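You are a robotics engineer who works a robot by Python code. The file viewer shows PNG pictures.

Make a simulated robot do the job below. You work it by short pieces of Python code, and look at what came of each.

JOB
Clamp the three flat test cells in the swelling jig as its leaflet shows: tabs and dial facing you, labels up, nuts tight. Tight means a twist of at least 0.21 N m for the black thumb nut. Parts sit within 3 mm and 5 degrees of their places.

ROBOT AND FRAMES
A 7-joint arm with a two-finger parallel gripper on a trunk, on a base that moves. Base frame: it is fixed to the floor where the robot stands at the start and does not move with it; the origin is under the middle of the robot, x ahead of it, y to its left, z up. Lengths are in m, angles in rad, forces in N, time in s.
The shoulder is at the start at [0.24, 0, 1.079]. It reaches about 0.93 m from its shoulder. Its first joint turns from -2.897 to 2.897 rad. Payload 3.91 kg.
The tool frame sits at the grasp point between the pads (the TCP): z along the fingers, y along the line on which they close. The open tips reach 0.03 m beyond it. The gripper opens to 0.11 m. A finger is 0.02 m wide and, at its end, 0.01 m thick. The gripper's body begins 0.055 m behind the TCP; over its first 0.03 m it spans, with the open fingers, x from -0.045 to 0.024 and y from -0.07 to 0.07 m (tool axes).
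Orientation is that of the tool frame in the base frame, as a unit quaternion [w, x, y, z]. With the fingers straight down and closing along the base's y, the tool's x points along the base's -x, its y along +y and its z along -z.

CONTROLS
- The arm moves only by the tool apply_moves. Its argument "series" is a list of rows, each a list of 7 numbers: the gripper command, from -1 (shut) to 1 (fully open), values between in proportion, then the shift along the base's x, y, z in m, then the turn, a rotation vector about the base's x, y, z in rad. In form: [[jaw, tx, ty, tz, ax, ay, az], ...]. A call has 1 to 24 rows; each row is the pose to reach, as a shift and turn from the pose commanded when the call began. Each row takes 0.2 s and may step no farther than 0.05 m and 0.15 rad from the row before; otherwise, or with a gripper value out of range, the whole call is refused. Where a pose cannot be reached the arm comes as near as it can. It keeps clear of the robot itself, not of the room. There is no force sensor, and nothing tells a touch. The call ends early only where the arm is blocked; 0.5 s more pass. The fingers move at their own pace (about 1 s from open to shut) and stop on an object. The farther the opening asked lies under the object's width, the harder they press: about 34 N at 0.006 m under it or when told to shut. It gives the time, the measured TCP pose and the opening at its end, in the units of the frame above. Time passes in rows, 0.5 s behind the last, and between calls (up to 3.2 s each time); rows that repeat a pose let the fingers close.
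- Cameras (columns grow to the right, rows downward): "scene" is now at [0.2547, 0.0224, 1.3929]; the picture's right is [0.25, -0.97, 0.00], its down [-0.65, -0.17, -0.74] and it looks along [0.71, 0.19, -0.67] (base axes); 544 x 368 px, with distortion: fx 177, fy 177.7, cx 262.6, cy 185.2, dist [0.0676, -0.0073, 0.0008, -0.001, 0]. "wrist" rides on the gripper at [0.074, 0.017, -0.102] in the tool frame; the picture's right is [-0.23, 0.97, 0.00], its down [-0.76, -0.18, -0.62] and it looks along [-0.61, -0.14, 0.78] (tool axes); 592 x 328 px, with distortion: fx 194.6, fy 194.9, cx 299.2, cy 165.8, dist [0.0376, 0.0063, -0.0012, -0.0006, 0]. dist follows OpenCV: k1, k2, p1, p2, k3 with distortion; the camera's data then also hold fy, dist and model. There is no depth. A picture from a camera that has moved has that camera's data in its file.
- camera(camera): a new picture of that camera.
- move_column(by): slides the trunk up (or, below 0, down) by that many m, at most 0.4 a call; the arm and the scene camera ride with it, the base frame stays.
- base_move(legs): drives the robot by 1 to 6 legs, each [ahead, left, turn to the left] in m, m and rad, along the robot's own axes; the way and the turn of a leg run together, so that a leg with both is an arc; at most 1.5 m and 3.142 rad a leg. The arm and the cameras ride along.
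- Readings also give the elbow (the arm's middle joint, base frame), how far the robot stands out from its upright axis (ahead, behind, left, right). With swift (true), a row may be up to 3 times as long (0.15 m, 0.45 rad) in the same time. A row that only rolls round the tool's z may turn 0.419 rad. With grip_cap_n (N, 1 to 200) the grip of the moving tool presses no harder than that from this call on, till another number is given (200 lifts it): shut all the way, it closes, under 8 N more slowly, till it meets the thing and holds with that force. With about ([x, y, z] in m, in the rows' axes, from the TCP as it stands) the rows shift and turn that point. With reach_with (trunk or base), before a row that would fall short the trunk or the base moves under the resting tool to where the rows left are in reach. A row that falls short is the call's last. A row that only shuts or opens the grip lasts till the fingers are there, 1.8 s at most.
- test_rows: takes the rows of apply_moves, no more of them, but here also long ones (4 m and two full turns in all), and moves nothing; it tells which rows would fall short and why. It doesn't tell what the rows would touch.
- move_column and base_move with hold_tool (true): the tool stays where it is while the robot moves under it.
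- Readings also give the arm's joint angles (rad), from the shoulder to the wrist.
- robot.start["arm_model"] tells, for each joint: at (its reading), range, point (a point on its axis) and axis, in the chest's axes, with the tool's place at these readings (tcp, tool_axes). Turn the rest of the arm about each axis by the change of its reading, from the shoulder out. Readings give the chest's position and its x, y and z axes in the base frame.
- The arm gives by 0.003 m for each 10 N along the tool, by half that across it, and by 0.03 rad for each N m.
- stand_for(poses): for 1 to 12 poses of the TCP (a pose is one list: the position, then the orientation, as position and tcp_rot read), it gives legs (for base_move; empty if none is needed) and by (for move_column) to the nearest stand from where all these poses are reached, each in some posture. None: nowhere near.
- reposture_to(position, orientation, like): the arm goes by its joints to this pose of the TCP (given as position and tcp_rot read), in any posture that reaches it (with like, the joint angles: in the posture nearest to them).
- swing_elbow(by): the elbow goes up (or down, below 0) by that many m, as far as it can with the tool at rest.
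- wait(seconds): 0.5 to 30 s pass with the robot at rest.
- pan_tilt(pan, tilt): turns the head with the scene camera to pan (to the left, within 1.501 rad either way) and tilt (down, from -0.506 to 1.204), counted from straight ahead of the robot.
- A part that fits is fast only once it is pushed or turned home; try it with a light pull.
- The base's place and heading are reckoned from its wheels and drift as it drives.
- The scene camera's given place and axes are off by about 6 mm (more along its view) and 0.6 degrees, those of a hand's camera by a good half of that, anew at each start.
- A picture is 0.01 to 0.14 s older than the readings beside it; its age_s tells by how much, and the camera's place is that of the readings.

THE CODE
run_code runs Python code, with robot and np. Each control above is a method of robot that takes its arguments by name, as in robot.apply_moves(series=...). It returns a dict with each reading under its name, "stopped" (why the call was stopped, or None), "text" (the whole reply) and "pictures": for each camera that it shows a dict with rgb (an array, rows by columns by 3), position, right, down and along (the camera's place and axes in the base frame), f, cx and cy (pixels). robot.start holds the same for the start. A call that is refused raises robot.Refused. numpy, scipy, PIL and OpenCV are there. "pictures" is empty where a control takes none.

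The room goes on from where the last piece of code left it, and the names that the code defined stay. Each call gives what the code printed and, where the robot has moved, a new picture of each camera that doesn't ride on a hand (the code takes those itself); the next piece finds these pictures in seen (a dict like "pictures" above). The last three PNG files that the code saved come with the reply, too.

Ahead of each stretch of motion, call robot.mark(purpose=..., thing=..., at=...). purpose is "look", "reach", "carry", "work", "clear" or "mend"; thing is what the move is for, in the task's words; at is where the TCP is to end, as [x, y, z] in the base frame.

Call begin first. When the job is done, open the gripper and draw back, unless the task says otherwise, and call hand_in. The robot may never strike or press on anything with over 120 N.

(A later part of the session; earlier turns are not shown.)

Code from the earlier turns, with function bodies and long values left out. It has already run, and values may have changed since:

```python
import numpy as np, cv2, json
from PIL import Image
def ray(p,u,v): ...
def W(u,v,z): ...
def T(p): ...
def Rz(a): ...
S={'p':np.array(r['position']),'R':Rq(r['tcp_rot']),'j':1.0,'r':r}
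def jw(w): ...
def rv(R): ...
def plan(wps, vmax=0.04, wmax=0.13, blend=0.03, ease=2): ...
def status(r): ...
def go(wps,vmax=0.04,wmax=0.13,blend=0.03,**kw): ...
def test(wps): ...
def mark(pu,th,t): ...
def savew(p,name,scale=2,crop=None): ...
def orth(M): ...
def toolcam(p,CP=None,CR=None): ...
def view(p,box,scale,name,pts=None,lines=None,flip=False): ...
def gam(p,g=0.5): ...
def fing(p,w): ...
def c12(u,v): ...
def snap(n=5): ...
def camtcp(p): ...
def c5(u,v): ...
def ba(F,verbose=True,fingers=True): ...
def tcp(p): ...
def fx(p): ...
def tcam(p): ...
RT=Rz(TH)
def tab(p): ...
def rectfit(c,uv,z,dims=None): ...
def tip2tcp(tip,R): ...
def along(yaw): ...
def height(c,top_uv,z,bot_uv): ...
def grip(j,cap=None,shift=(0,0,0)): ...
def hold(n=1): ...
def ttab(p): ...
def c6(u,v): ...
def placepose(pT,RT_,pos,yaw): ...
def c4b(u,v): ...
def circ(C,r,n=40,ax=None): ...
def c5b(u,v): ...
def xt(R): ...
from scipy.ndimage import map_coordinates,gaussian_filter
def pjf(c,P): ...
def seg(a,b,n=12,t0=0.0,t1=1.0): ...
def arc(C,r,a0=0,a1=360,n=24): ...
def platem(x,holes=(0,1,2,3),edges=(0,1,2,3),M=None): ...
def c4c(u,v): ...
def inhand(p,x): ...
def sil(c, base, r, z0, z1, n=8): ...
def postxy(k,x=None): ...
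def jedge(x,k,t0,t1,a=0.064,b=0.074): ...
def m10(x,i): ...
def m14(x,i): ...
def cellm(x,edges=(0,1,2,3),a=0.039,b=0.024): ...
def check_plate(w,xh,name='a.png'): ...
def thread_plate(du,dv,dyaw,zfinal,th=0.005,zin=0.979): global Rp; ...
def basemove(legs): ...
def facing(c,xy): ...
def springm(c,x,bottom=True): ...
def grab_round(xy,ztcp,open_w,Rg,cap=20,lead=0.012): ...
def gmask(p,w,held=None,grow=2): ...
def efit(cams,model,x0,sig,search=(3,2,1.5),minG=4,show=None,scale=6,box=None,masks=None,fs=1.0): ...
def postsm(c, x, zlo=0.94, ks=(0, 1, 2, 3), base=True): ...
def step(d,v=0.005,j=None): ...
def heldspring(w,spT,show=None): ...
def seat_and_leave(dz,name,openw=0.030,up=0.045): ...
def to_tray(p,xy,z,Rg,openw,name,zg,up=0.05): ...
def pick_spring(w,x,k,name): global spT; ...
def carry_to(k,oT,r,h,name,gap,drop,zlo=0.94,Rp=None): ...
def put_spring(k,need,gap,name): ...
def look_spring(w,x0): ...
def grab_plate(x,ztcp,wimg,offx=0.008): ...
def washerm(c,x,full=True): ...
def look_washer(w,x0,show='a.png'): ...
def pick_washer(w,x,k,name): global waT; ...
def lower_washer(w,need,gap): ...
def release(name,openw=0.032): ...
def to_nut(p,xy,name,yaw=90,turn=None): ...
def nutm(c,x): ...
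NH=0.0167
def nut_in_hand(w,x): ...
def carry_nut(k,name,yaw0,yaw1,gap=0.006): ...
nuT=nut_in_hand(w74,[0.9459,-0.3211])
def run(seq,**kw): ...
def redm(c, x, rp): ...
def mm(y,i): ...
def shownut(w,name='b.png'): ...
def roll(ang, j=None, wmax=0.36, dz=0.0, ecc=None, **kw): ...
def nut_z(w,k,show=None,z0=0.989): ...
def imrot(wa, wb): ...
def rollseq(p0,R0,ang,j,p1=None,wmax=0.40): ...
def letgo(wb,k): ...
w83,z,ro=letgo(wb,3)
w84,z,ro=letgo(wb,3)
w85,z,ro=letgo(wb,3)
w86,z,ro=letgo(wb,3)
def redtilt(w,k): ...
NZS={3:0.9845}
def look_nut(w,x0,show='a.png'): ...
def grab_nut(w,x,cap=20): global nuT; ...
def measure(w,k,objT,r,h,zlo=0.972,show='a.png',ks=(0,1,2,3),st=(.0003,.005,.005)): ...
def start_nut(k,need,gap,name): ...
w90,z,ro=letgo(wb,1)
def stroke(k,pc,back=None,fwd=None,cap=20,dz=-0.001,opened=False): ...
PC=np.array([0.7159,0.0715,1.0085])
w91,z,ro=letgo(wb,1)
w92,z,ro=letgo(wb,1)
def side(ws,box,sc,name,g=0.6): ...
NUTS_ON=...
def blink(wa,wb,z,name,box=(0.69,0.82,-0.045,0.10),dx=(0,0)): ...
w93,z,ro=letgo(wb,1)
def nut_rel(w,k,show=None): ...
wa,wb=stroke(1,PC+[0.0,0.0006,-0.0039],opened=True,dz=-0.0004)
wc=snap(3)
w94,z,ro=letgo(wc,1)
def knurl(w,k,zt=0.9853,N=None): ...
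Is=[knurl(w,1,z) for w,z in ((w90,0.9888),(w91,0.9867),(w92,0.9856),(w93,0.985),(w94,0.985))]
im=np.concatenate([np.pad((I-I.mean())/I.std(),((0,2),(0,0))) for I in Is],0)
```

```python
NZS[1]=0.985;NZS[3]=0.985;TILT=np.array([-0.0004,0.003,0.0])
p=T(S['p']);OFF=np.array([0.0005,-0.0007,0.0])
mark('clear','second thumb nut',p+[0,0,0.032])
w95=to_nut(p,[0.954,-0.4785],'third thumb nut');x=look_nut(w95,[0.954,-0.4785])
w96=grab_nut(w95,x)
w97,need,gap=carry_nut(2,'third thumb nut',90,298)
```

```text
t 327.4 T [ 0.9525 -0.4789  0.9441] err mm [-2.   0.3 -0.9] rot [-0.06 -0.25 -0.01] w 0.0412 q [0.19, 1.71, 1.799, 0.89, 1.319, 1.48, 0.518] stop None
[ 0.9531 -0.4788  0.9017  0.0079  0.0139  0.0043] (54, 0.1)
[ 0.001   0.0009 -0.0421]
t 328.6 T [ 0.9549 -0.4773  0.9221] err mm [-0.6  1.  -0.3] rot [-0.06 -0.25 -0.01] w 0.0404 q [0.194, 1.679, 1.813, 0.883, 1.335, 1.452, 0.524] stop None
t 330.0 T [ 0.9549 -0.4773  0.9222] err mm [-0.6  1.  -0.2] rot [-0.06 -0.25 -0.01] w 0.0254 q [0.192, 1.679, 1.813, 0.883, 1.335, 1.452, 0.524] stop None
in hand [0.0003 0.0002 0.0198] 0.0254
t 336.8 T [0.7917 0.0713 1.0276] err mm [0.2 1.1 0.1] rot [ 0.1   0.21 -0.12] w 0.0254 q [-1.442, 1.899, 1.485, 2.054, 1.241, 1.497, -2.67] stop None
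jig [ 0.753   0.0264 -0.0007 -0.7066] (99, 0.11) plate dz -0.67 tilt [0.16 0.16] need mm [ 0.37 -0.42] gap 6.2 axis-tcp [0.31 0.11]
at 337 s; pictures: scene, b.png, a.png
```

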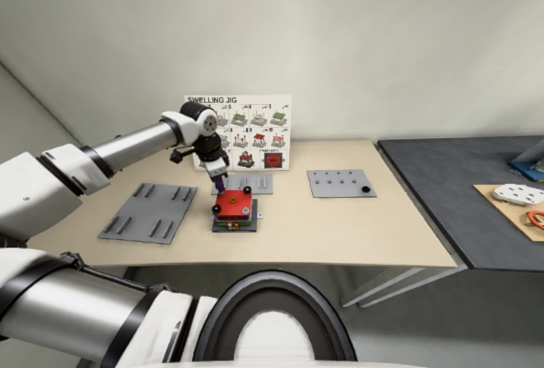

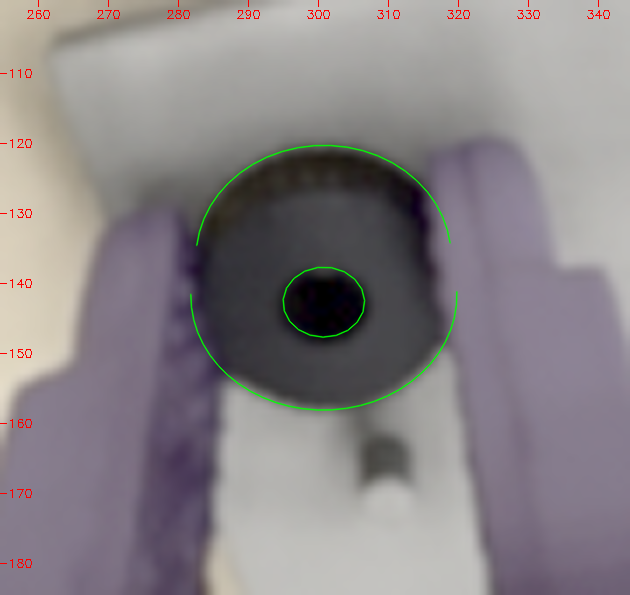

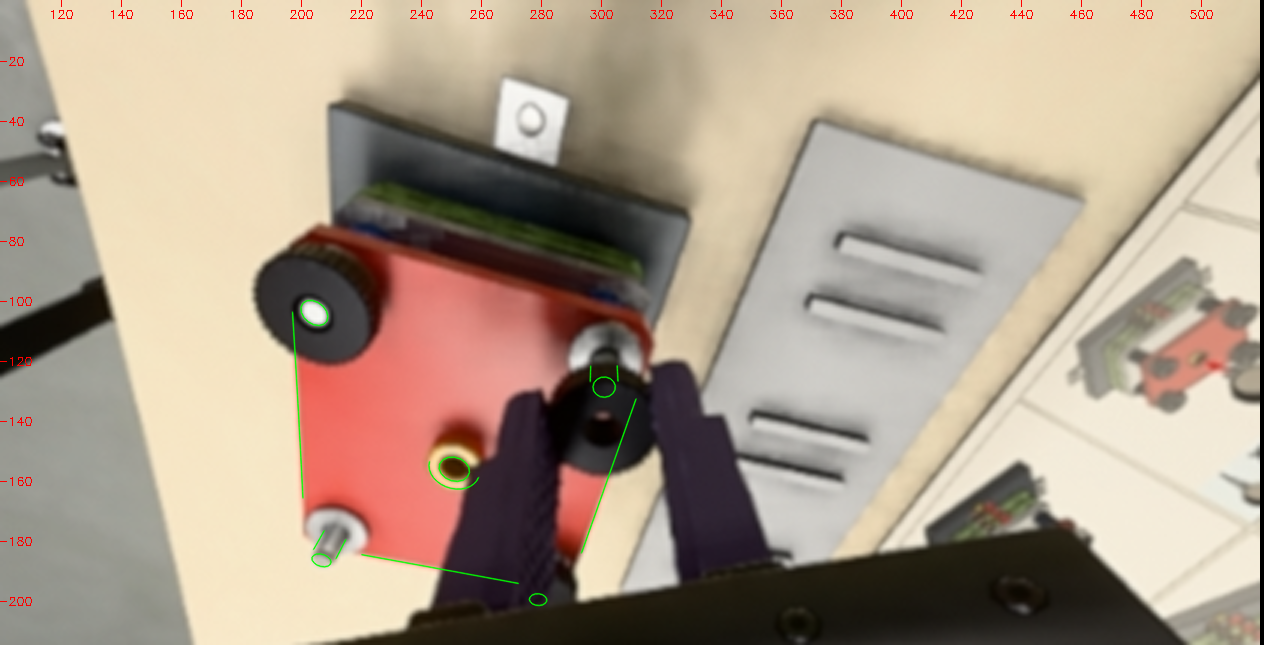

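```python
wb=start_nut(2,need,gap,'third thumb nut')
print(T(S['p']),postxy(2))
PC=np.r_[postxy(2)[:2]+[0.0006,-0.0005],1.0085]
wa,wb=stroke(2,PC)
shownut(wb)
```

```text
t 338.0 T [0.7914 0.0708 1.0097] err mm [-0.4  1.   1.5] rot [ 0.1   0.21 -0.12] w 0.0254 q [-1.436, 1.873, 1.511, 2.065, 1.278, 1.484, -2.679] stop None
jig [ 0.7528  0.0263 -0.0008 -0.6978] (98, 0.11) plate dz -0.65 tilt [0.21 0.1 ] need mm [-0.22 -0.56] gap -10.7 axis-tcp [-0.16 -0.03]
nut top z 0.9902 (15, 0.09)
t 341.8 T [0.7911 0.072  1.0095] err mm [-0.8  2.   1.6] rot [0.12 0.22 0.18] w 0.0254 q [-1.403, 1.62, 1.374, 2.065, 1.433, 1.724, 2.71] stop None
jig [ 0.7525  0.0276 -0.0001 -0.87  ] (138, 0.11) plate dz -0.75 tilt [ 0.1  -0.04] need mm [ 0.21 -0.03] gap -12.6 axis-tcp [-0.12  0.38]
nut top z 0.9884 (15, 0.11)
[0.7919 0.07   1.0079] [0.7911 0.0713 0.    ]
t 346.7 T [0.7909 0.0718 1.009 ] err mm [-0.8  1.   0.5] rot [0.31 0.1  0.14] w 0.0254 q [-1.44, 1.918, 1.541, 2.066, 1.251, 1.436, -2.669] stop None
jig [ 0.7524  0.0269 -0.0003 -0.6704] (97, 0.11) plate dz -0.61 tilt [0.19 0.14] need mm [-0.23 -0.73] gap -12.2 axis-tcp [-0.16 -0.19]
nut top z 0.9894 (16, 0.0)
t 350.3 T [0.7907 0.0717 1.0073] err mm [-1.   0.9 -0.2] rot [ 0.    0.   -0.17] w 0.0254 q [-1.412, 1.641, 1.388, 2.066, 1.419, 1.698, 2.724] stop None
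jig [ 0.7521  0.0273 -0.0005 -0.844 ] (137, 0.19) plate dz -0.73 tilt [ 0.16 -0.06] need mm [ 0.23 -0.11] gap -13.9 axis-tcp [-0.05  0.22]
nut top z 0.9875 (15, 0.0)
at 350 s; pictures: scene, c.png, b.png
```

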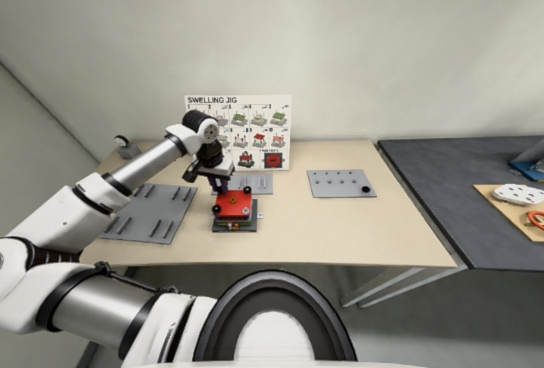

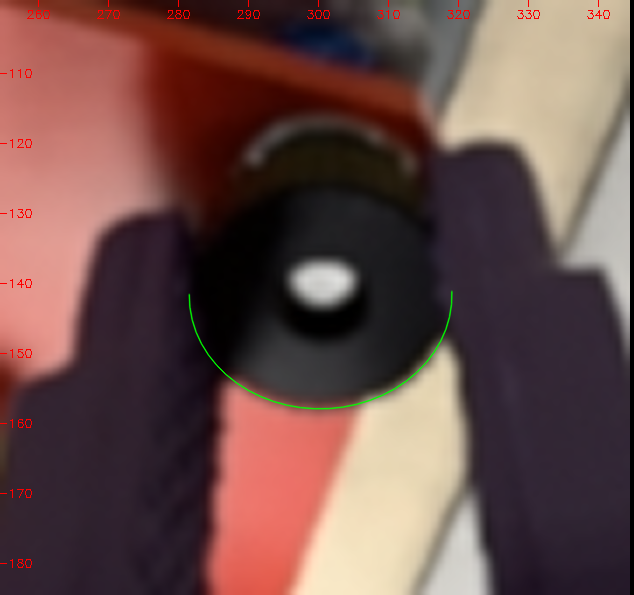

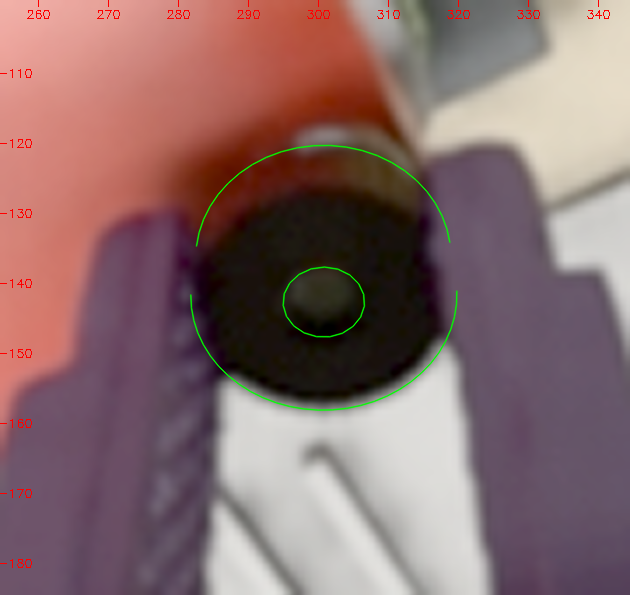

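```python
wa,wb=stroke(2,PC-[0,0,0.0011]);nut_rel(wb,2)
wa,wb=stroke(2,PC-[0,0,0.0022]);nut_rel(wb,2)
wa,wb=stroke(2,PC-[0,0,0.0032],cap=34,dz=-0.0008);nut_rel(wb,2)
w98,z,ro=letgo(wb,2);nut_rel(w98,2)
```

```text
t 355.0 T [0.7906 0.0715 1.0072] err mm [-1.   0.7 -0.2] rot [-0.1   0.31  0.19] w 0.0254 q [-1.438, 1.901, 1.536, 2.065, 1.26, 1.449, -2.674] stop None
jig [ 0.7514  0.0263 -0.0005 -0.7081] (99, 0.13) plate dz -0.7 tilt [0.1  0.08] need mm [-0.13 -0.5 ] gap -13.7 axis-tcp [-0.15 -0.18]
nut top z 0.988 (15, 0.09)
t 358.8 T [0.7925 0.0719 1.0064] err mm [0.9 1.1 0. ] rot [-0.34  0.13 -0.4 ] w 0.0254 q [-1.41, 1.641, 1.386, 2.065, 1.415, 1.7, 2.728] stop None
jig [ 0.7536  0.0271  0.0003 -0.7522] (135, 0.11) plate dz -0.72 tilt [ 0.1  -0.06] need mm [ 0.28 -0.02] gap -15.3 axis-tcp [-0.05  0.17]
nut top z 0.9862 (15, 0.1)
nut top over tip mm 2.13 r 13.91 area 52.8 bright 34
t 363.7 T [0.7908 0.0712 1.0053] err mm [-0.9  0.4 -1. ] rot [0.2  0.15 0.04] w 0.0254 q [-1.435, 1.944, 1.569, 2.068, 1.239, 1.401, -2.663] stop None
jig [ 0.7515  0.0271 -0.0005 -0.719 ] (100, 0.12) plate dz -0.63 tilt [0.12 0.14] need mm [-0.64  0.12] gap -14.8 axis-tcp [-0.64  0.63]
nut top z 0.987 (15, 0.1)
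t 367.3 T [0.7928 0.072  1.0054] err mm [1.1 1.2 0.1] rot [-0.11  0.   -0.28] w 0.0253 q [-1.405, 1.6, 1.375, 2.068, 1.45, 1.728, 2.721] stop None
jig [ 0.7525  0.0272  0.0001 -0.8539] (135, 0.11) plate dz -0.74 tilt [ 0.07 -0.04] need mm [-0.66  0.18] gap -16.5 axis-tcp [-0.93  0.47]
nut top z 0.9852 (15, 0.09)
nut top over tip mm 0.47 r 13.9 area 54.4 bright 59
t 372.0 T [0.7922 0.0729 1.006 ] err mm [0.5 2.  0.7] rot [-0.    0.26 -0.12] w 0.0253 q [-1.436, 1.932, 1.566, 2.066, 1.246, 1.41, -2.663] stop None
jig [ 0.7526  0.0264 -0.0001 -0.7113] (95, 0.13) plate dz -0.56 tilt [0.12 0.17] need mm [-0.15 -0.77] gap -16.3 axis-tcp [-0.25 -0.4 ]
nut top z 0.9859 (16, 0.05)
t 375.8 T [0.7923 0.0721 1.0053] err mm [0.6 1.3 0.8] rot [-0.22  0.12  0.06] w 0.0253 q [-1.405, 1.604, 1.377, 2.066, 1.442, 1.726, 2.714] stop None
jig [ 0.753   0.0278  0.0008 -0.714 ] (136, 0.12) plate dz -0.87 tilt [-0.09  0.18] need mm [ 0.38 -0.14] gap -17.8 axis-tcp [0.03 0.07]
nut top z 0.9843 (15, 0.09)
nut top over tip mm -0.64 r 13.89 area 52.9 bright 86
t 376.5 T [0.7915 0.0702 1.003 ] err mm [-0.1 -0.6 -1.5] rot [-0.22  0.24 -0.28] w 0.036 q [-1.403, 1.604, 1.375, 2.068, 1.442, 1.726, 2.716] stop None
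jig [ 0.7521  0.0269 -0.0004 -0.7247] (133, 0.19) plate dz -0.87 tilt [-0.1   0.15] need mm [0.3  1.51] gap -18.1 axis-tcp [-0.02  1.68]
nut top z 0.984 (30, 0.19)
hand turned mrad [-0.7 -0.1  6.3] moved mm [-0.46 -1.54  0.04] 181
nut top over tip mm -0.78 r 13.69 area 54.5 bright 100
at 377 s; pictures: scene, a.png, b.png
```

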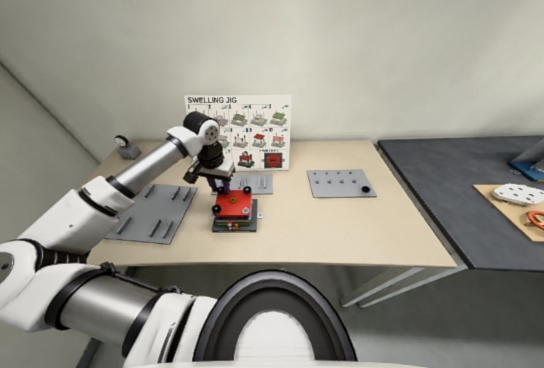

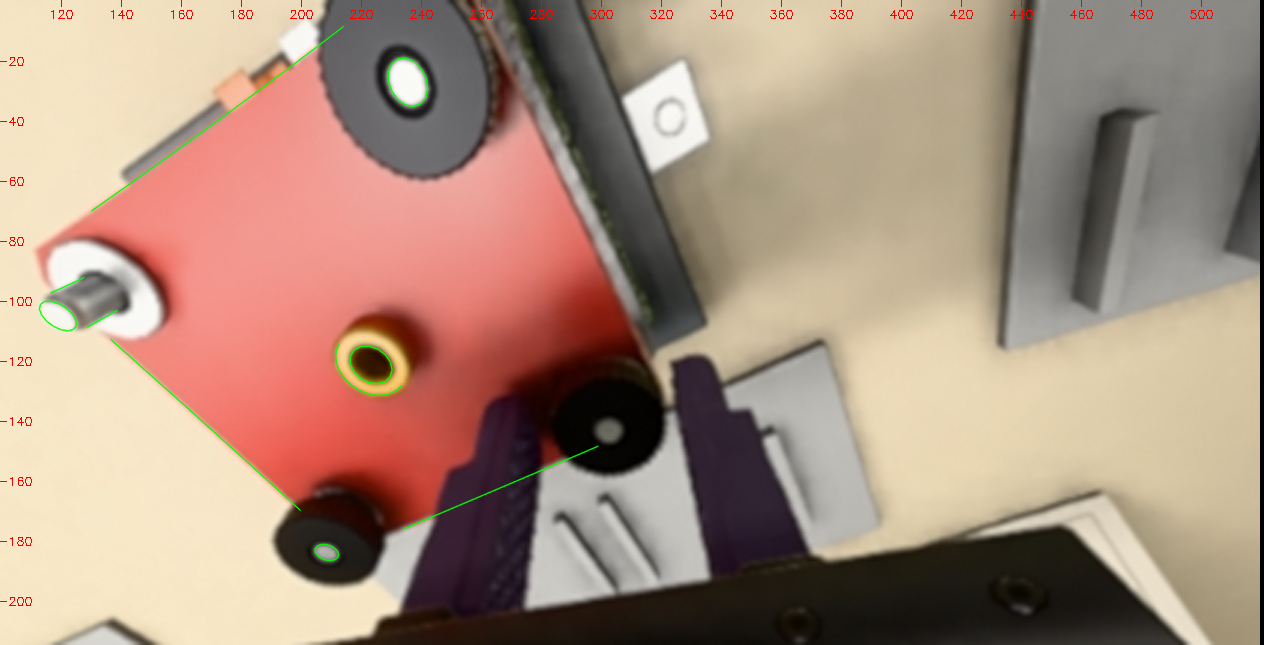

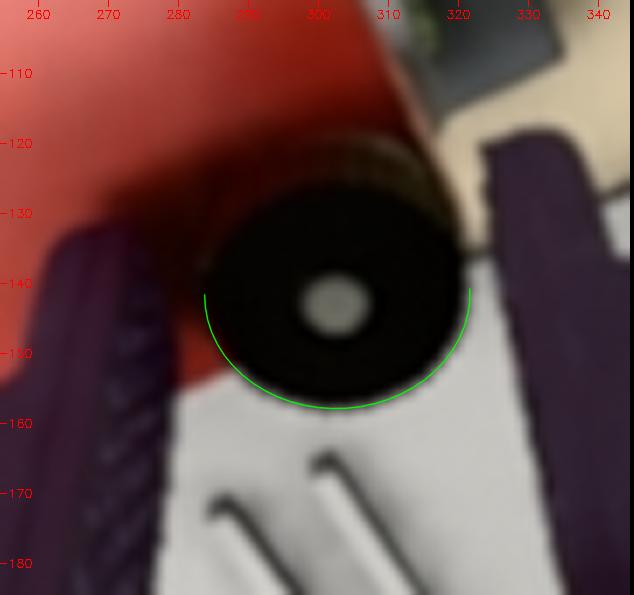

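```python
import inspect
print(T(S['p']), S['j'])
print(NUTS_ON,NZS,TILT)
w=snap(1); savew(w,'cur.png') if 'savew' in globals() else None
```

```text
[0.7917 0.0708 1.0045] -0.34545454545454546
[3, 1, 2] {3: 0.985, 1: 0.985, 2: np.float64(0.9902427550330486)} [-0.0004  0.003   0.    ]
at 377 s; pictures: cur.png
```

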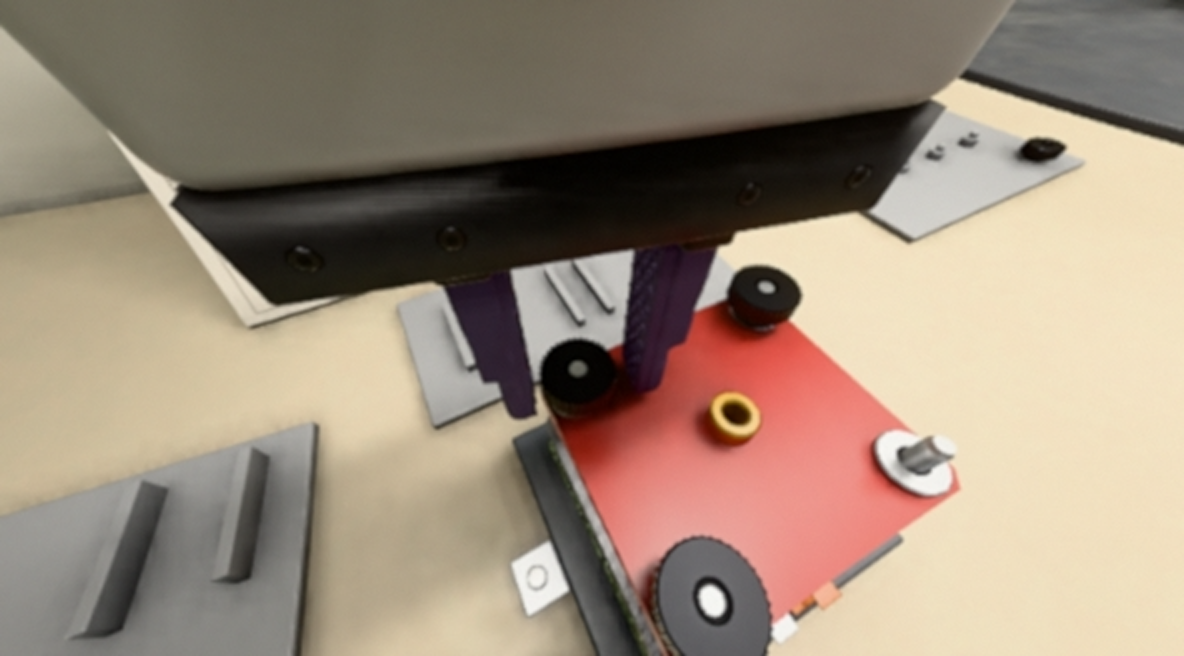

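```python
NZS[2]=0.9845; TILT=np.array([-0.0008,0,0.001])
p=T(S['p'])
w=to_nut(p,[0.8562,-0.4707],'fourth thumb nut')
print(S['r']['stopped'], w['w'])
x4=look_nut(w,[0.8562,-0.4707])
print(S['r']['text'][-900:])
```

```text
t 380.6 T [ 0.8563 -0.4679  0.9453] err mm [-0.4  3.5  0.3] rot [-0.31 -0.19 -0.09] w 0.0419 q [0.021, 1.787, 1.787, 1.396, 1.318, 1.395, 0.201] stop None
None 0.0419
[ 0.8557 -0.4696  0.9017  0.008   0.0138  0.0043] (54, 0.09)
[-0.0003 -0.0015 -0.0427]
time: 380.6
position: [0.9218, -0.3201, 0.9453]
tcp_rot: [0.001, 0.763, -0.647, 0.003]
gripper_width: 0.0419
joint angles: [0.021, 1.787, 1.787, 1.396, 1.318, 1.395, 0.201]
elbow: [0.7606, 0.003, 1.2031]
joints allow a turn about the tool's z of: [2.793, -3.316]
trunk travel left (down, up): [-0.645, 0.037]
robot x, y, heading: [0.1714, -0.0518, 0.167]
stands out: [0.752, 0.34, 0.34, 0.486]
chest position: [0.3102, -0.0319, 1.1314]
chest axes: [[0.9861, 0.166, 0.0], [-0.166, 0.9861, 0.0], [0.0, 0.0, 1.0]]
head pan, tilt: [0.0, 0.848]
at 381 s; pictures: scene, a.png
```

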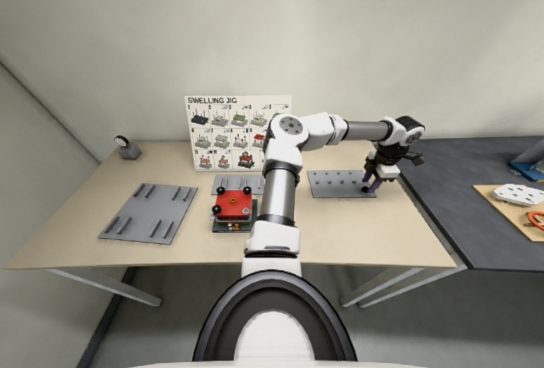

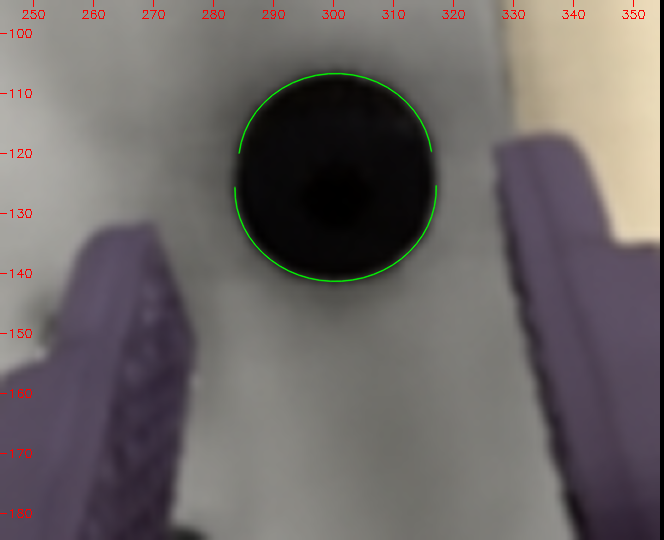

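```python
w=snap(2);print(ttab(w)[0],T(S['p']))
print(test([(np.array([0.8557,-0.4696,0.9212])+OFF,S['R'],jw(0.04))]))
```

```text
[ 0.856  -0.4681  0.9444] [ 0.8567 -0.4714  0.945 ]
every row is in reach
None
at 381 s; pictures: scene
```

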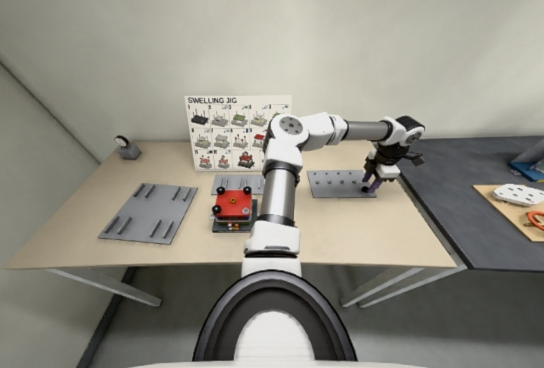

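```python
mark('reach','fourth thumb nut',(x4[0],x4[1],0.9212))
d=np.array([x4[0],x4[1],0.9212])-ttab(w)[0];p=T(S['p'])+d+[0,0.001,0]
go([(p+[0,0,0.012],S['R'],jw(0.040)),(p,S['R'],jw(0.040))],vmax=[0.012,0.007])
w=snap(2);print(np.array([x4[0],x4[1],0.9212])-ttab(w)[0])
```

```text
t 381.9 T [ 0.8567 -0.4704  0.9222] err mm [0.3 1.6 0.4] rot [-0.31 -0.19 -0.09] w 0.0403 q [0.033, 1.756, 1.812, 1.389, 1.342, 1.367, 0.197] stop None
[-0.0007  0.0009 -0.0001]
at 382 s; pictures: scene
```

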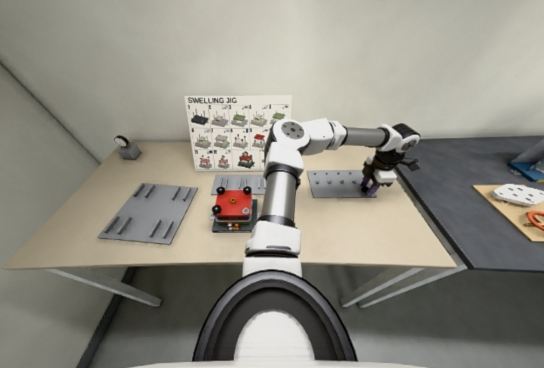

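```python
grip(-1,20,shift=(-0.0005,0.0006,0))
w=snap(4);nuT=nut_in_hand(w,x4);print('in hand',nuT,w['w']);shownut(w)
assert 0.022<w['w']<0.031 and np.abs(nuT-[0,0,0.0195]).max()<0.003
w,need,gap=carry_nut(0,'fourth thumb nut',90,281)
print(need,gap)
```

```text
t 383.3 T [ 0.856  -0.4703  0.9216] err mm [ 0.1  1.  -0.2] rot [-0.22 -0.26 -0.09] w 0.0262 q [0.03, 1.758, 1.812, 1.398, 1.342, 1.365, 0.194] stop None
in hand [-0.0003  0.0001  0.0198] 0.0262
t 389.5 T [ 0.7129 -0.0172  1.0268] err mm [-1.3  0.9 -0.7] rot [0.36 0.31 0.02] w 0.0262 q [-1.454, 1.888, 1.361, 2.37, 1.201, 1.491, -2.695] stop None
jig [ 0.7522  0.0274 -0.     -0.7449] (79, 0.16) plate dz -1.06 tilt [-0.06 -0.02] need mm [0.6  0.64] gap 5.6 axis-tcp [0.68 0.47]
[0.0006 0.0006] 0.005587613729827512
at 390 s; pictures: scene, b.png, a.png
```

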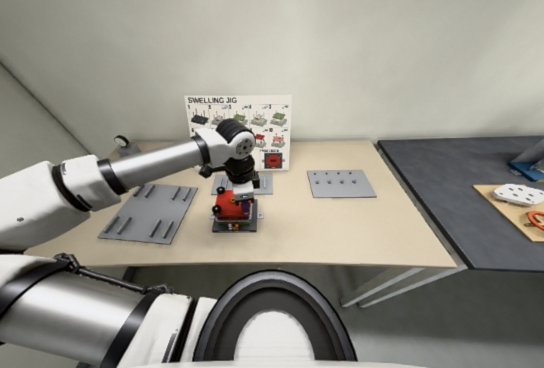

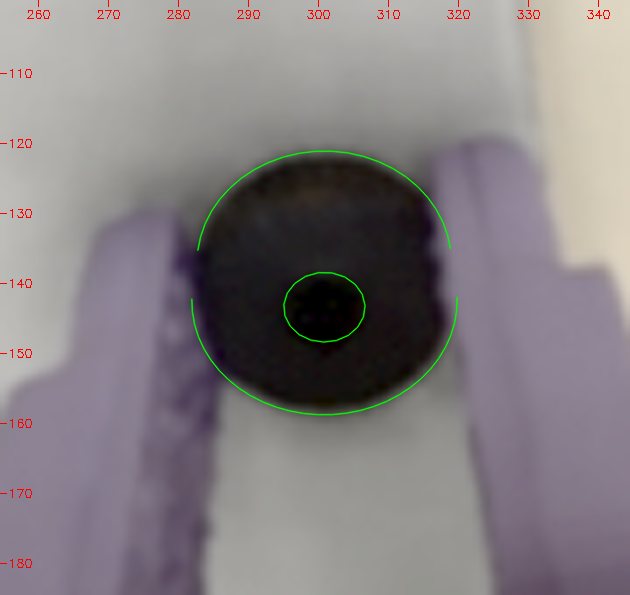

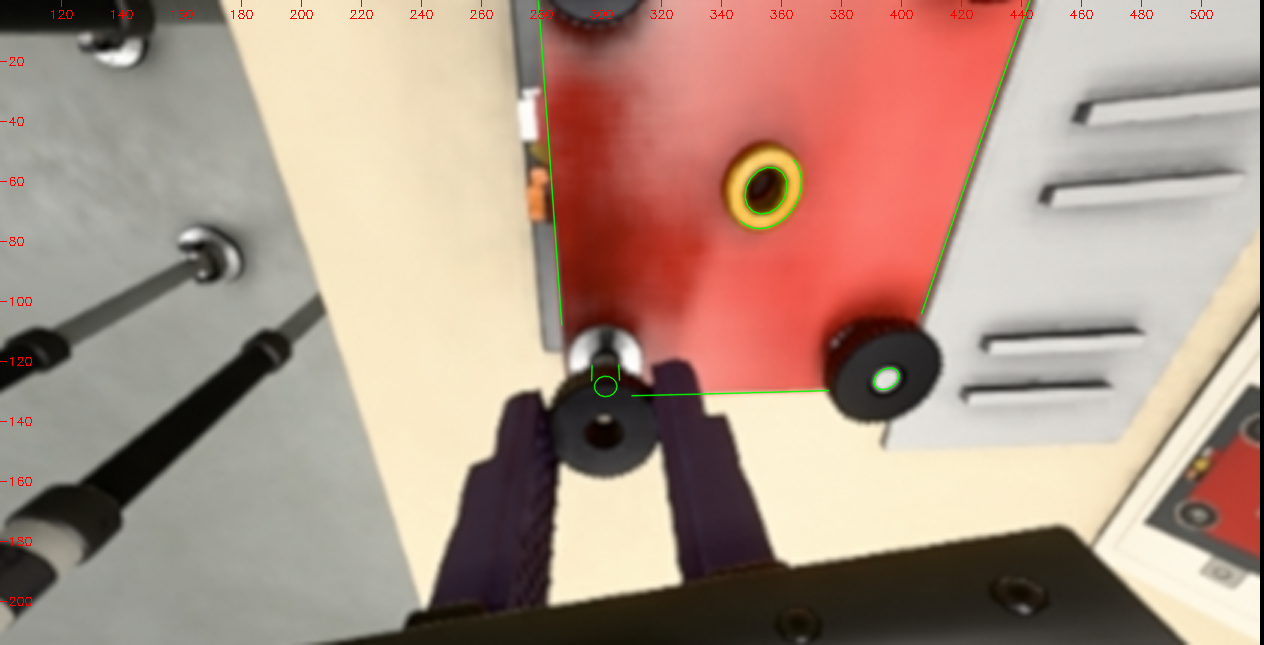

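```python
wb=start_nut(0,need,gap,'fourth thumb nut')
print(T(S['p']));savew(wb,'cur.png')
```

```text
t 390.7 T [ 0.7142 -0.0176  1.0113] err mm [-0.6 -0.1  2.4] rot [0.45 0.25 0.02] w 0.0261 q [-1.447, 1.876, 1.41, 2.382, 1.244, 1.464, -2.704] stop None
jig [ 0.752   0.0269  0.0002 -0.7524] (98, 0.1) plate dz -1.24 tilt [-0.09  0.24] need mm [-0.04  0.18] gap -10.9 axis-tcp [0.13 0.06]
nut top z 0.9905 (15, 0.01)
t 394.5 T [ 0.7137 -0.0169  1.0092] err mm [-0.9  0.7  0.6] rot [ 0.06  0.34 -0.39] w 0.0251 q [-1.395, 1.627, 1.318, 2.381, 1.344, 1.707, 2.684] stop None
jig [ 0.7524  0.0268 -0.001  -0.688 ] (102, 0.13) plate dz -1.02 tilt [-0.13  0.23] need mm [0.19 0.13] gap -11.8 axis-tcp [0.35 0.11]
nut top z 0.9891 (15, 0.11)
[ 0.7146 -0.0176  1.0086]
at 395 s; pictures: scene, c.png, cur.png
```

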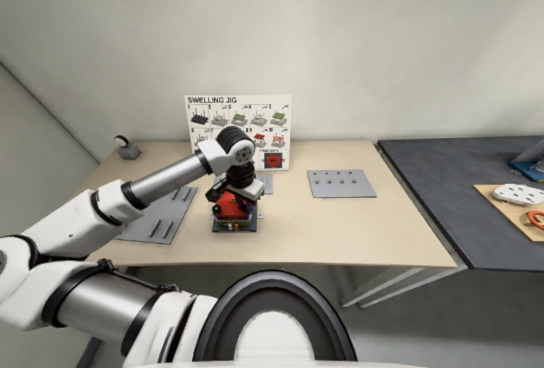

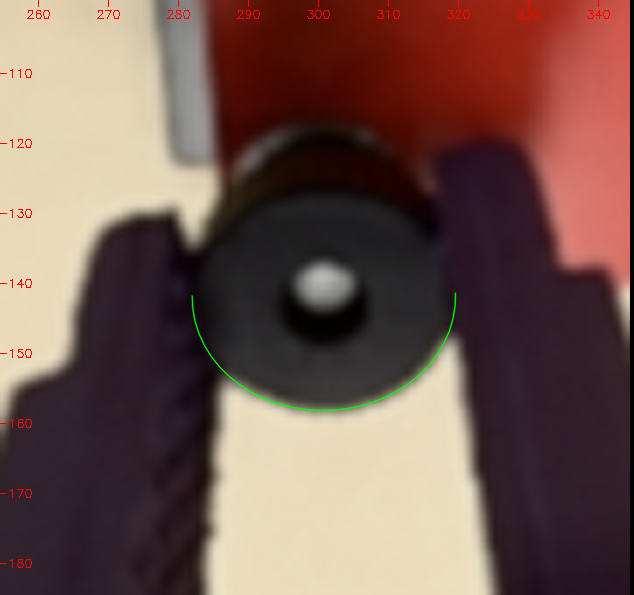

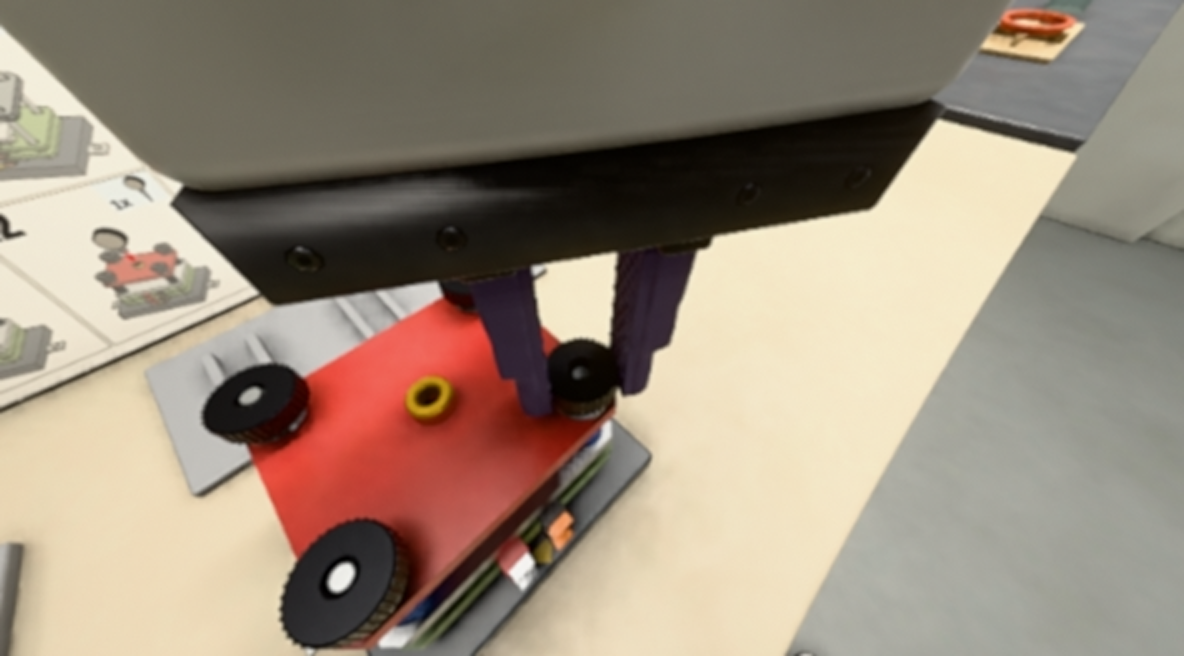

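```python
PC=np.r_[postxy(0)[:2]+[0.0006,-0.0003],1.0082]
for i in range(3):
    wa,wb=stroke(0,PC-[0,0,0.0011*i],cap=20)
    nut_rel(wb,0)
savew(wb,'cur.png')
```

```text
t 399.5 T [ 0.7146 -0.0181  1.0079] err mm [ 0.1 -0.1 -0.3] rot [0.13 0.19 0.02] w 0.0252 q [-1.454, 1.934, 1.436, 2.382, 1.222, 1.401, -2.684] stop None
jig [ 0.7527  0.0267  0.0004 -0.755 ] (101, 0.12) plate dz -1.17 tilt [-0.12  0.27] need mm [-0.15  0.81] gap -14.2 axis-tcp [0.03 0.61]
nut top z 0.9893 (15, 0.01)
t 403.1 T [ 0.7142 -0.0171  1.007 ] err mm [-0.4  0.9 -0.2] rot [-0.34  0.06 -0.39] w 0.0252 q [-1.395, 1.599, 1.323, 2.386, 1.365, 1.717, 2.684] stop None
jig [ 0.7531  0.0266  0.0001 -0.8154] (100, 0.1) plate dz -0.96 tilt [0.04 0.27] need mm [0.05 0.38] gap -14.8 axis-tcp [0.32 0.27]
nut top z 0.9877 (15, 0.11)
nut top over tip mm 1.58 r 13.94 area 31.4 bright 58
t 408.0 T [ 0.7142 -0.016   1.008 ] err mm [-0.4  2.   0.9] rot [-0.03  0.16  0.02] w 0.0252 q [-1.452, 1.897, 1.424, 2.384, 1.241, 1.435, -2.697] stop None
jig [ 0.7522  0.0276 -0.0002 -0.7489] (100, 0.11) plate dz -1.22 tilt [-0.12  0.38] need mm [-0.08  0.34] gap -14.0 axis-tcp [0.11 0.06]
nut top z 0.9882 (15, 0.07)
t 411.8 T [ 0.7141 -0.0181  1.0065] err mm [-0.4 -0.1  0.4] rot [ 0.02  0.11 -0.39] w 0.0252 q [-1.388, 1.59, 1.312, 2.384, 1.365, 1.735, 2.679] stop None
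jig [ 0.753   0.0265 -0.0003 -0.7565] (100, 0.1) plate dz -0.93 tilt [-0.03  0.23] need mm [0.29 0.12] gap -14.7 axis-tcp [0.58 0.07]
nut top z 0.9867 (15, 0.1)
nut top over tip mm 0.59 r 13.9 area 37.0 bright 89
t 416.7 T [ 0.7143 -0.0184  1.0061] err mm [-0.3 -0.4  0.1] rot [0.07 0.09 0.18] w 0.0252 q [-1.456, 1.934, 1.442, 2.388, 1.229, 1.395, -2.69] stop None
jig [ 0.7524  0.0262  0.0003 -0.7326] (101, 0.14) plate dz -1.17 tilt [-0.24  0.45] need mm [-0.15  0.79] gap -15.3 axis-tcp [0.03 0.46]
nut top z 0.9873 (15, 0.01)
t 420.5 T [ 0.7152 -0.0181  1.0051] err mm [ 0.7 -0.1  0.1] rot [-0.18  0.27 -0.25] w 0.0252 q [-1.396, 1.62, 1.332, 2.386, 1.358, 1.698, 2.684] stop None
jig [ 0.7536  0.0271 -0.0001 -0.648 ] (99, 0.1) plate dz -0.93 tilt [-0.05  0.19] need mm [-0.25  0.35] gap -16.4 axis-tcp [0.07 0.32]
nut top z 0.9856 (15, 0.1)
nut top over tip mm -0.19 r 13.91 area 47.7 bright 90
at 420 s; pictures: scene, cur.png
```

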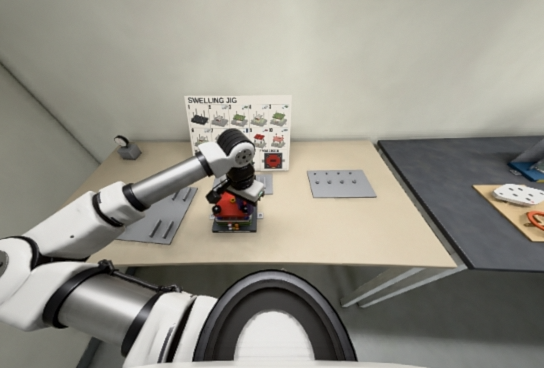

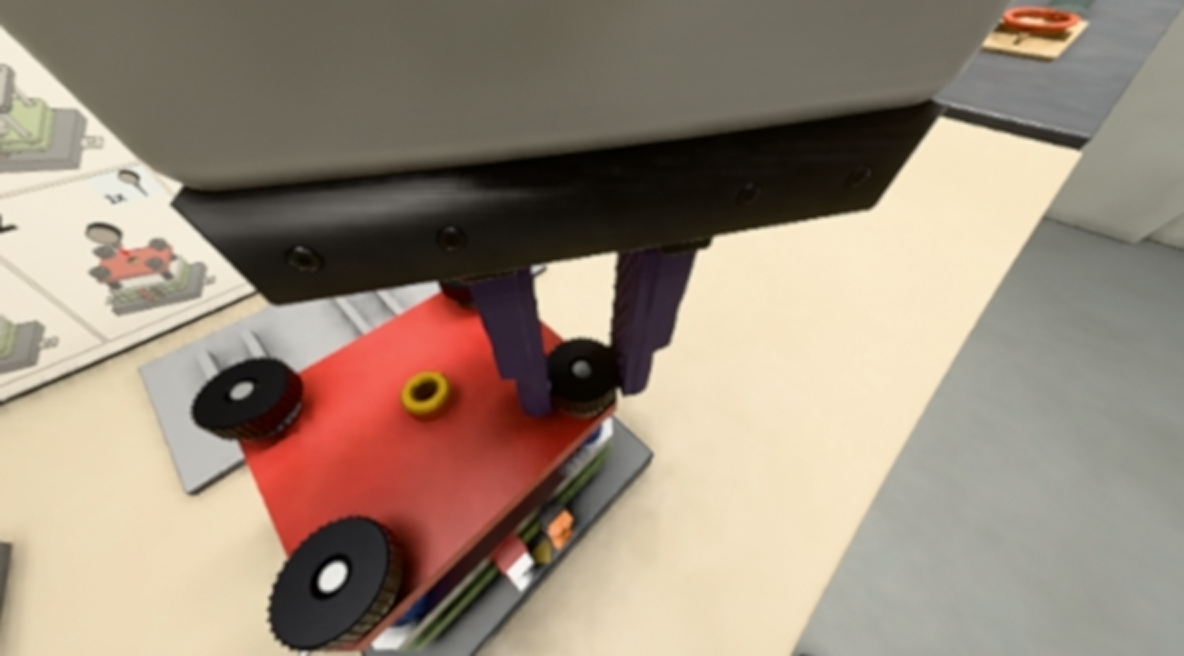

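```python
wa,wb=stroke(0,PC-[0,0,0.0033],cap=34,dz=-0.0007)
nut_rel(wb,0);w5=wb
view(wb,(255,150,335,215),8,'a.png')
```

```text
t 425.0 T [ 0.7148 -0.0179  1.0046] err mm [ 0.3  0.1 -0.3] rot [ 0.16  0.03 -0.14] w 0.025 q [-1.452, 1.909, 1.438, 2.389, 1.246, 1.415, -2.695] stop None
jig [ 0.7533  0.027  -0.     -0.7625] (102, 0.11) plate dz -1.24 tilt [-0.12  0.31] need mm [-0.16  0.34] gap -17.1 axis-tcp [0.09 0.14]
nut top z 0.9861 (14, 0.0)
t 428.7 T [ 0.715  -0.0176  1.0046] err mm [0.5 0.4 0.4] rot [-0.07  0.25  0.09] w 0.025 q [-1.393, 1.611, 1.326, 2.382, 1.36, 1.71, 2.677] stop None
jig [ 0.7529  0.0272 -0.0005 -0.6672] (100, 0.1) plate dz -1.14 tilt [0.02 0.16] need mm [-0.71  0.64] gap -16.8 axis-tcp [-0.53  0.57]
nut top z 0.9851 (13, 0.11)
nut top over tip mm -0.78 r 13.89 area 51.3 bright 82
at 429 s; pictures: scene, a.png
```

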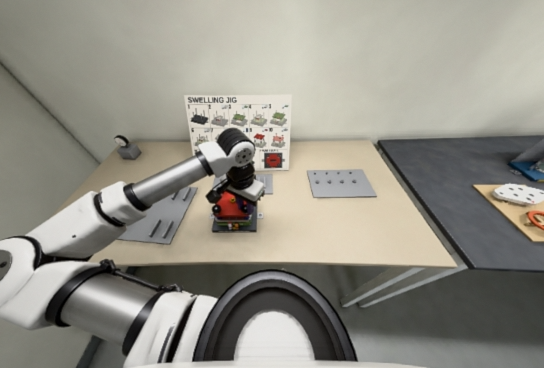

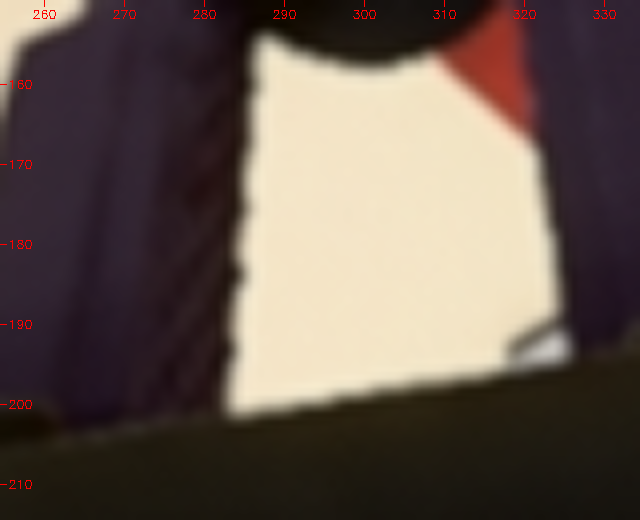

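```python
def yaw_now():
    R=RT.T@S['R'];return np.degrees(np.arctan2(-R[1,0],-R[0,0]))
print(yaw_now())
NZS[0]=0.9845
for k in range(4):
    try: print(k,end=' ');nut_rel(wb,k)
    except Exception as e: print('x',e)
```

```text
-31.26199834629862
0 nut top over tip mm -0.78 r 13.89 area 51.3 bright 82
1 nut top over tip mm -0.26 r 14.02 area 146.1 bright 230
2 nut top over tip mm -0.58 r 13.95 area 65.2 bright 167
3 nut top over tip mm 6.92 r 13.9 area 52.6 bright 35
at 429 s; pictures: none, as the robot has not moved
```

```python
def hop(k,yaw_end,twist,zg=1.0045,name='thumb nut'):
    p=T(S['p']);q=np.r_[postxy(k)[:2]+[0.0006,-0.0003],zg]
    mark('reach',name,q)
    ang=-np.radians(yaw_end-yaw_now())-twist   # about the tool's z, negative = wind back
    R0=S['R'];jo=jw(0.038)
    seq=plan([((p[0],p[1],1.036),R0,jo),((q[0],q[1],1.036),R0,jo),(q,R0,jo)],vmax=[0.016,0.03,0.012],blend=0.012)
    n=len(seq);v=np.ones(n);v[0]=0.5;v[-1]=0.3;v[-2]=0.7;s=np.cumsum(v)/v.sum()
    print('rows',n,'roll per row',abs(ang)/v.sum())
    out=[(S['p'],R0,jo)]+[(a[0],R0@Rz(ang*f),jo) for a,f in zip(seq,s)]
    return out,q
out,q=hop(2,-14,3.2,name='back-left thumb nut')
for a in out: print(T(a[0]))
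try:
    run(out)
except robot.Refused as e: print('refused',e)
w=snap(3);measure(w,2,nuT,0.0142,NH,show=None);nut_rel(w,2);savew(w,'cur.png')
```

```text
rows 10 roll per row 0.41191514195490914
[ 0.7145 -0.018   1.0042]
[ 0.7145 -0.018   1.0129]
[ 0.7145 -0.018   1.0281]
[ 0.7233 -0.0079  1.036 ]
[0.7419 0.0135 1.036 ]
[0.7604 0.035  1.036 ]
[0.779  0.0564 1.036 ]
[0.7917 0.071  1.0324]
[0.7917 0.071  1.0211]
[0.7917 0.071  1.0098]
[0.7917 0.071  1.0045]
refused row 2 steps farther than a row can; nothing moved
jig [ 0.7529  0.0273 -0.0008 -0.7084] (84, 0.09) plate dz -0.92 tilt [0.05 0.09] need mm [76.41 89.75] gap -16.5 axis-tcp [76.58 89.67]
nut top over tip mm -0.58 r 13.94 area 65.0 bright 170
at 429 s; pictures: scene, cur.png
```

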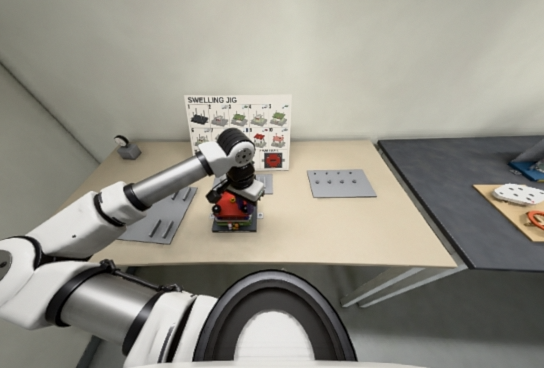

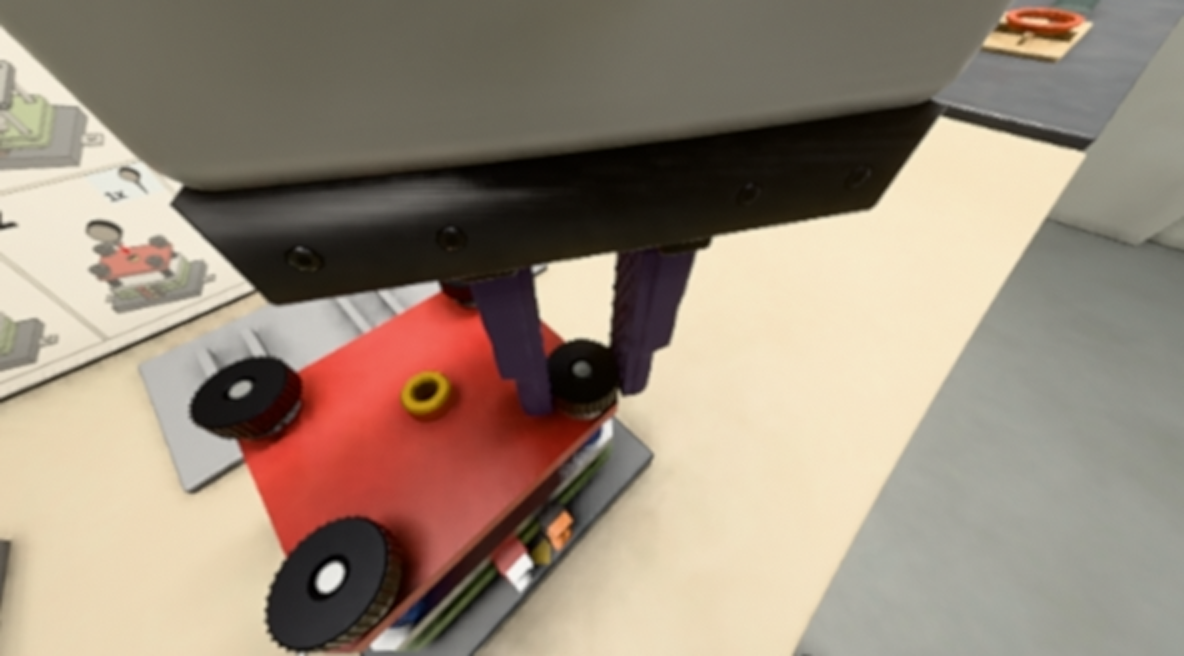

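```python
def hop(k,yaw_end,twist,zg=1.0045,name='thumb nut'):
    p=T(S['p']);q=np.r_[postxy(k)[:2]+[0.0006,-0.0003],zg]
    mark('reach',name,q)
    ang=-np.radians(yaw_end-yaw_now())-twist
    R0=S['R'];jo=jw(0.038)
    n=int(np.ceil(abs(ang)/0.148))+1;v=np.ones(n);v[0]=0.5;v[-1]=0.5;s=np.cumsum(v)/v.sum()
    # arch: up, over, down
    f=np.linspace(0,1,401);sm=lambda t:(lambda t:t*t*(3-2*t))(np.clip(t,0,1))
    h=sm((f-0.17)/0.63);zz=p[2]+(1.037-p[2])*sm(f/0.27)+(q[2]-1.037)*sm((f-0.70)/0.30)
    P=np.c_[p[0]+(q[0]-p[0])*h,p[1]+(q[1]-p[1])*h,zz]
    out=[(S['p'],R0,jo)]+[(W(*P[int(round((i+1)/n*400))]),R0@Rz(ang*s[i]),jo) for i in range(n)]
    return out,q
out,q=hop(2,-14,2.8,name='back-left thumb nut')
print(len(out))
for a in out: print(T(a[0]))
```

```text
23
[ 0.7145 -0.018   1.0042]
[ 0.7145 -0.018   1.0066]
[ 0.7145 -0.018   1.0127]
[ 0.7145 -0.018   1.0211]
[ 0.7146 -0.0179  1.0289]
[ 0.7163 -0.0159  1.0348]
[ 0.72   -0.0117  1.037 ]
[ 0.7252 -0.0057  1.037 ]
[0.7317 0.0018 1.037 ]
[0.7396 0.0109 1.037 ]
[0.7476 0.0202 1.037 ]
[0.7559 0.0297 1.037 ]
[0.764  0.0391 1.037 ]
[0.7717 0.0479 1.037 ]
[0.7789 0.0563 1.037 ]
[0.7846 0.0629 1.037 ]
[0.7888 0.0677 1.0362]
[0.7912 0.0705 1.0322]
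[0.7917 0.071  1.0259]
[0.7917 0.071  1.0187]
[0.7917 0.071  1.0115]
[0.7917 0.071  1.0065]
[0.7917 0.071  1.0045]
at 429 s; pictures: none, as the robot has not moved
```

```python
def twist(k,ang,name):
    w=snap(3);need,_=measure(w,k,nuT,0.0142,NH,show=None)
    ax=np.r_[measure.axis,0]
    assert np.linalg.norm(ax)<0.003
    mark('work',name,T(S['p']))
    run([(S['p'],S['R'],-1)]+rollseq(S['p'],S['R'],ang,-1,S['p']+[0,0,-0.0002],0.30),grip_cap_n=200)
    wb=snap(5);measure(wb,k,nuT,0.0142,NH,show=None);nut_z(wb,k)
    for j in range(4):
        try: print(j,end=' ');nut_rel(wb,j)
        except Exception as e: print('x')
    return wb
run(out)
wBL=twist(2,2.8,'back-left thumb nut');savew(wBL,'cur.png')
```

```text
t 433.9 T [0.7901 0.0722 1.0055] err mm [-1.5  1.2  1. ] rot [ 0.09 -0.14  0.17] w 0.0381 q [-1.442, 1.888, 1.532, 2.072, 1.278, 1.45, -0.035] stop None
jig [ 0.7511  0.027   0.0005 -0.7131] (106, 0.11) plate dz -0.88 tilt [0.06 0.07] need mm [ 0.23 -0.07] gap -17.0 axis-tcp [-0.07  0.04]
t 436.9 T [0.7903 0.0725 1.0056] err mm [-1.4  1.5  1.3] rot [-0.33  0.24  0.26] w 0.0255 q [-1.415, 1.66, 1.401, 2.065, 1.405, 1.679, 2.714] stop None
jig [ 0.7523  0.0271  0.0011 -0.706 ] (125, 0.11) plate dz -1.24 tilt [-0.15  0.12] need mm [0.04 0.14] gap -17.6 axis-tcp [0.18 0.04]
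nut top z 0.9837 (15, 0.1)
0 nut top over tip mm -0.21 r 14.11 area 85.2 bright 242
1 nut top over tip mm 0.72 r 14.05 area 150.8 bright 245
2 nut top over tip mm -0.92 r 13.88 area 53.1 bright 87
3 nut top over tip mm -2.45 r 13.95 area 42.8 bright 165
at 437 s; pictures: scene, cur.png
```

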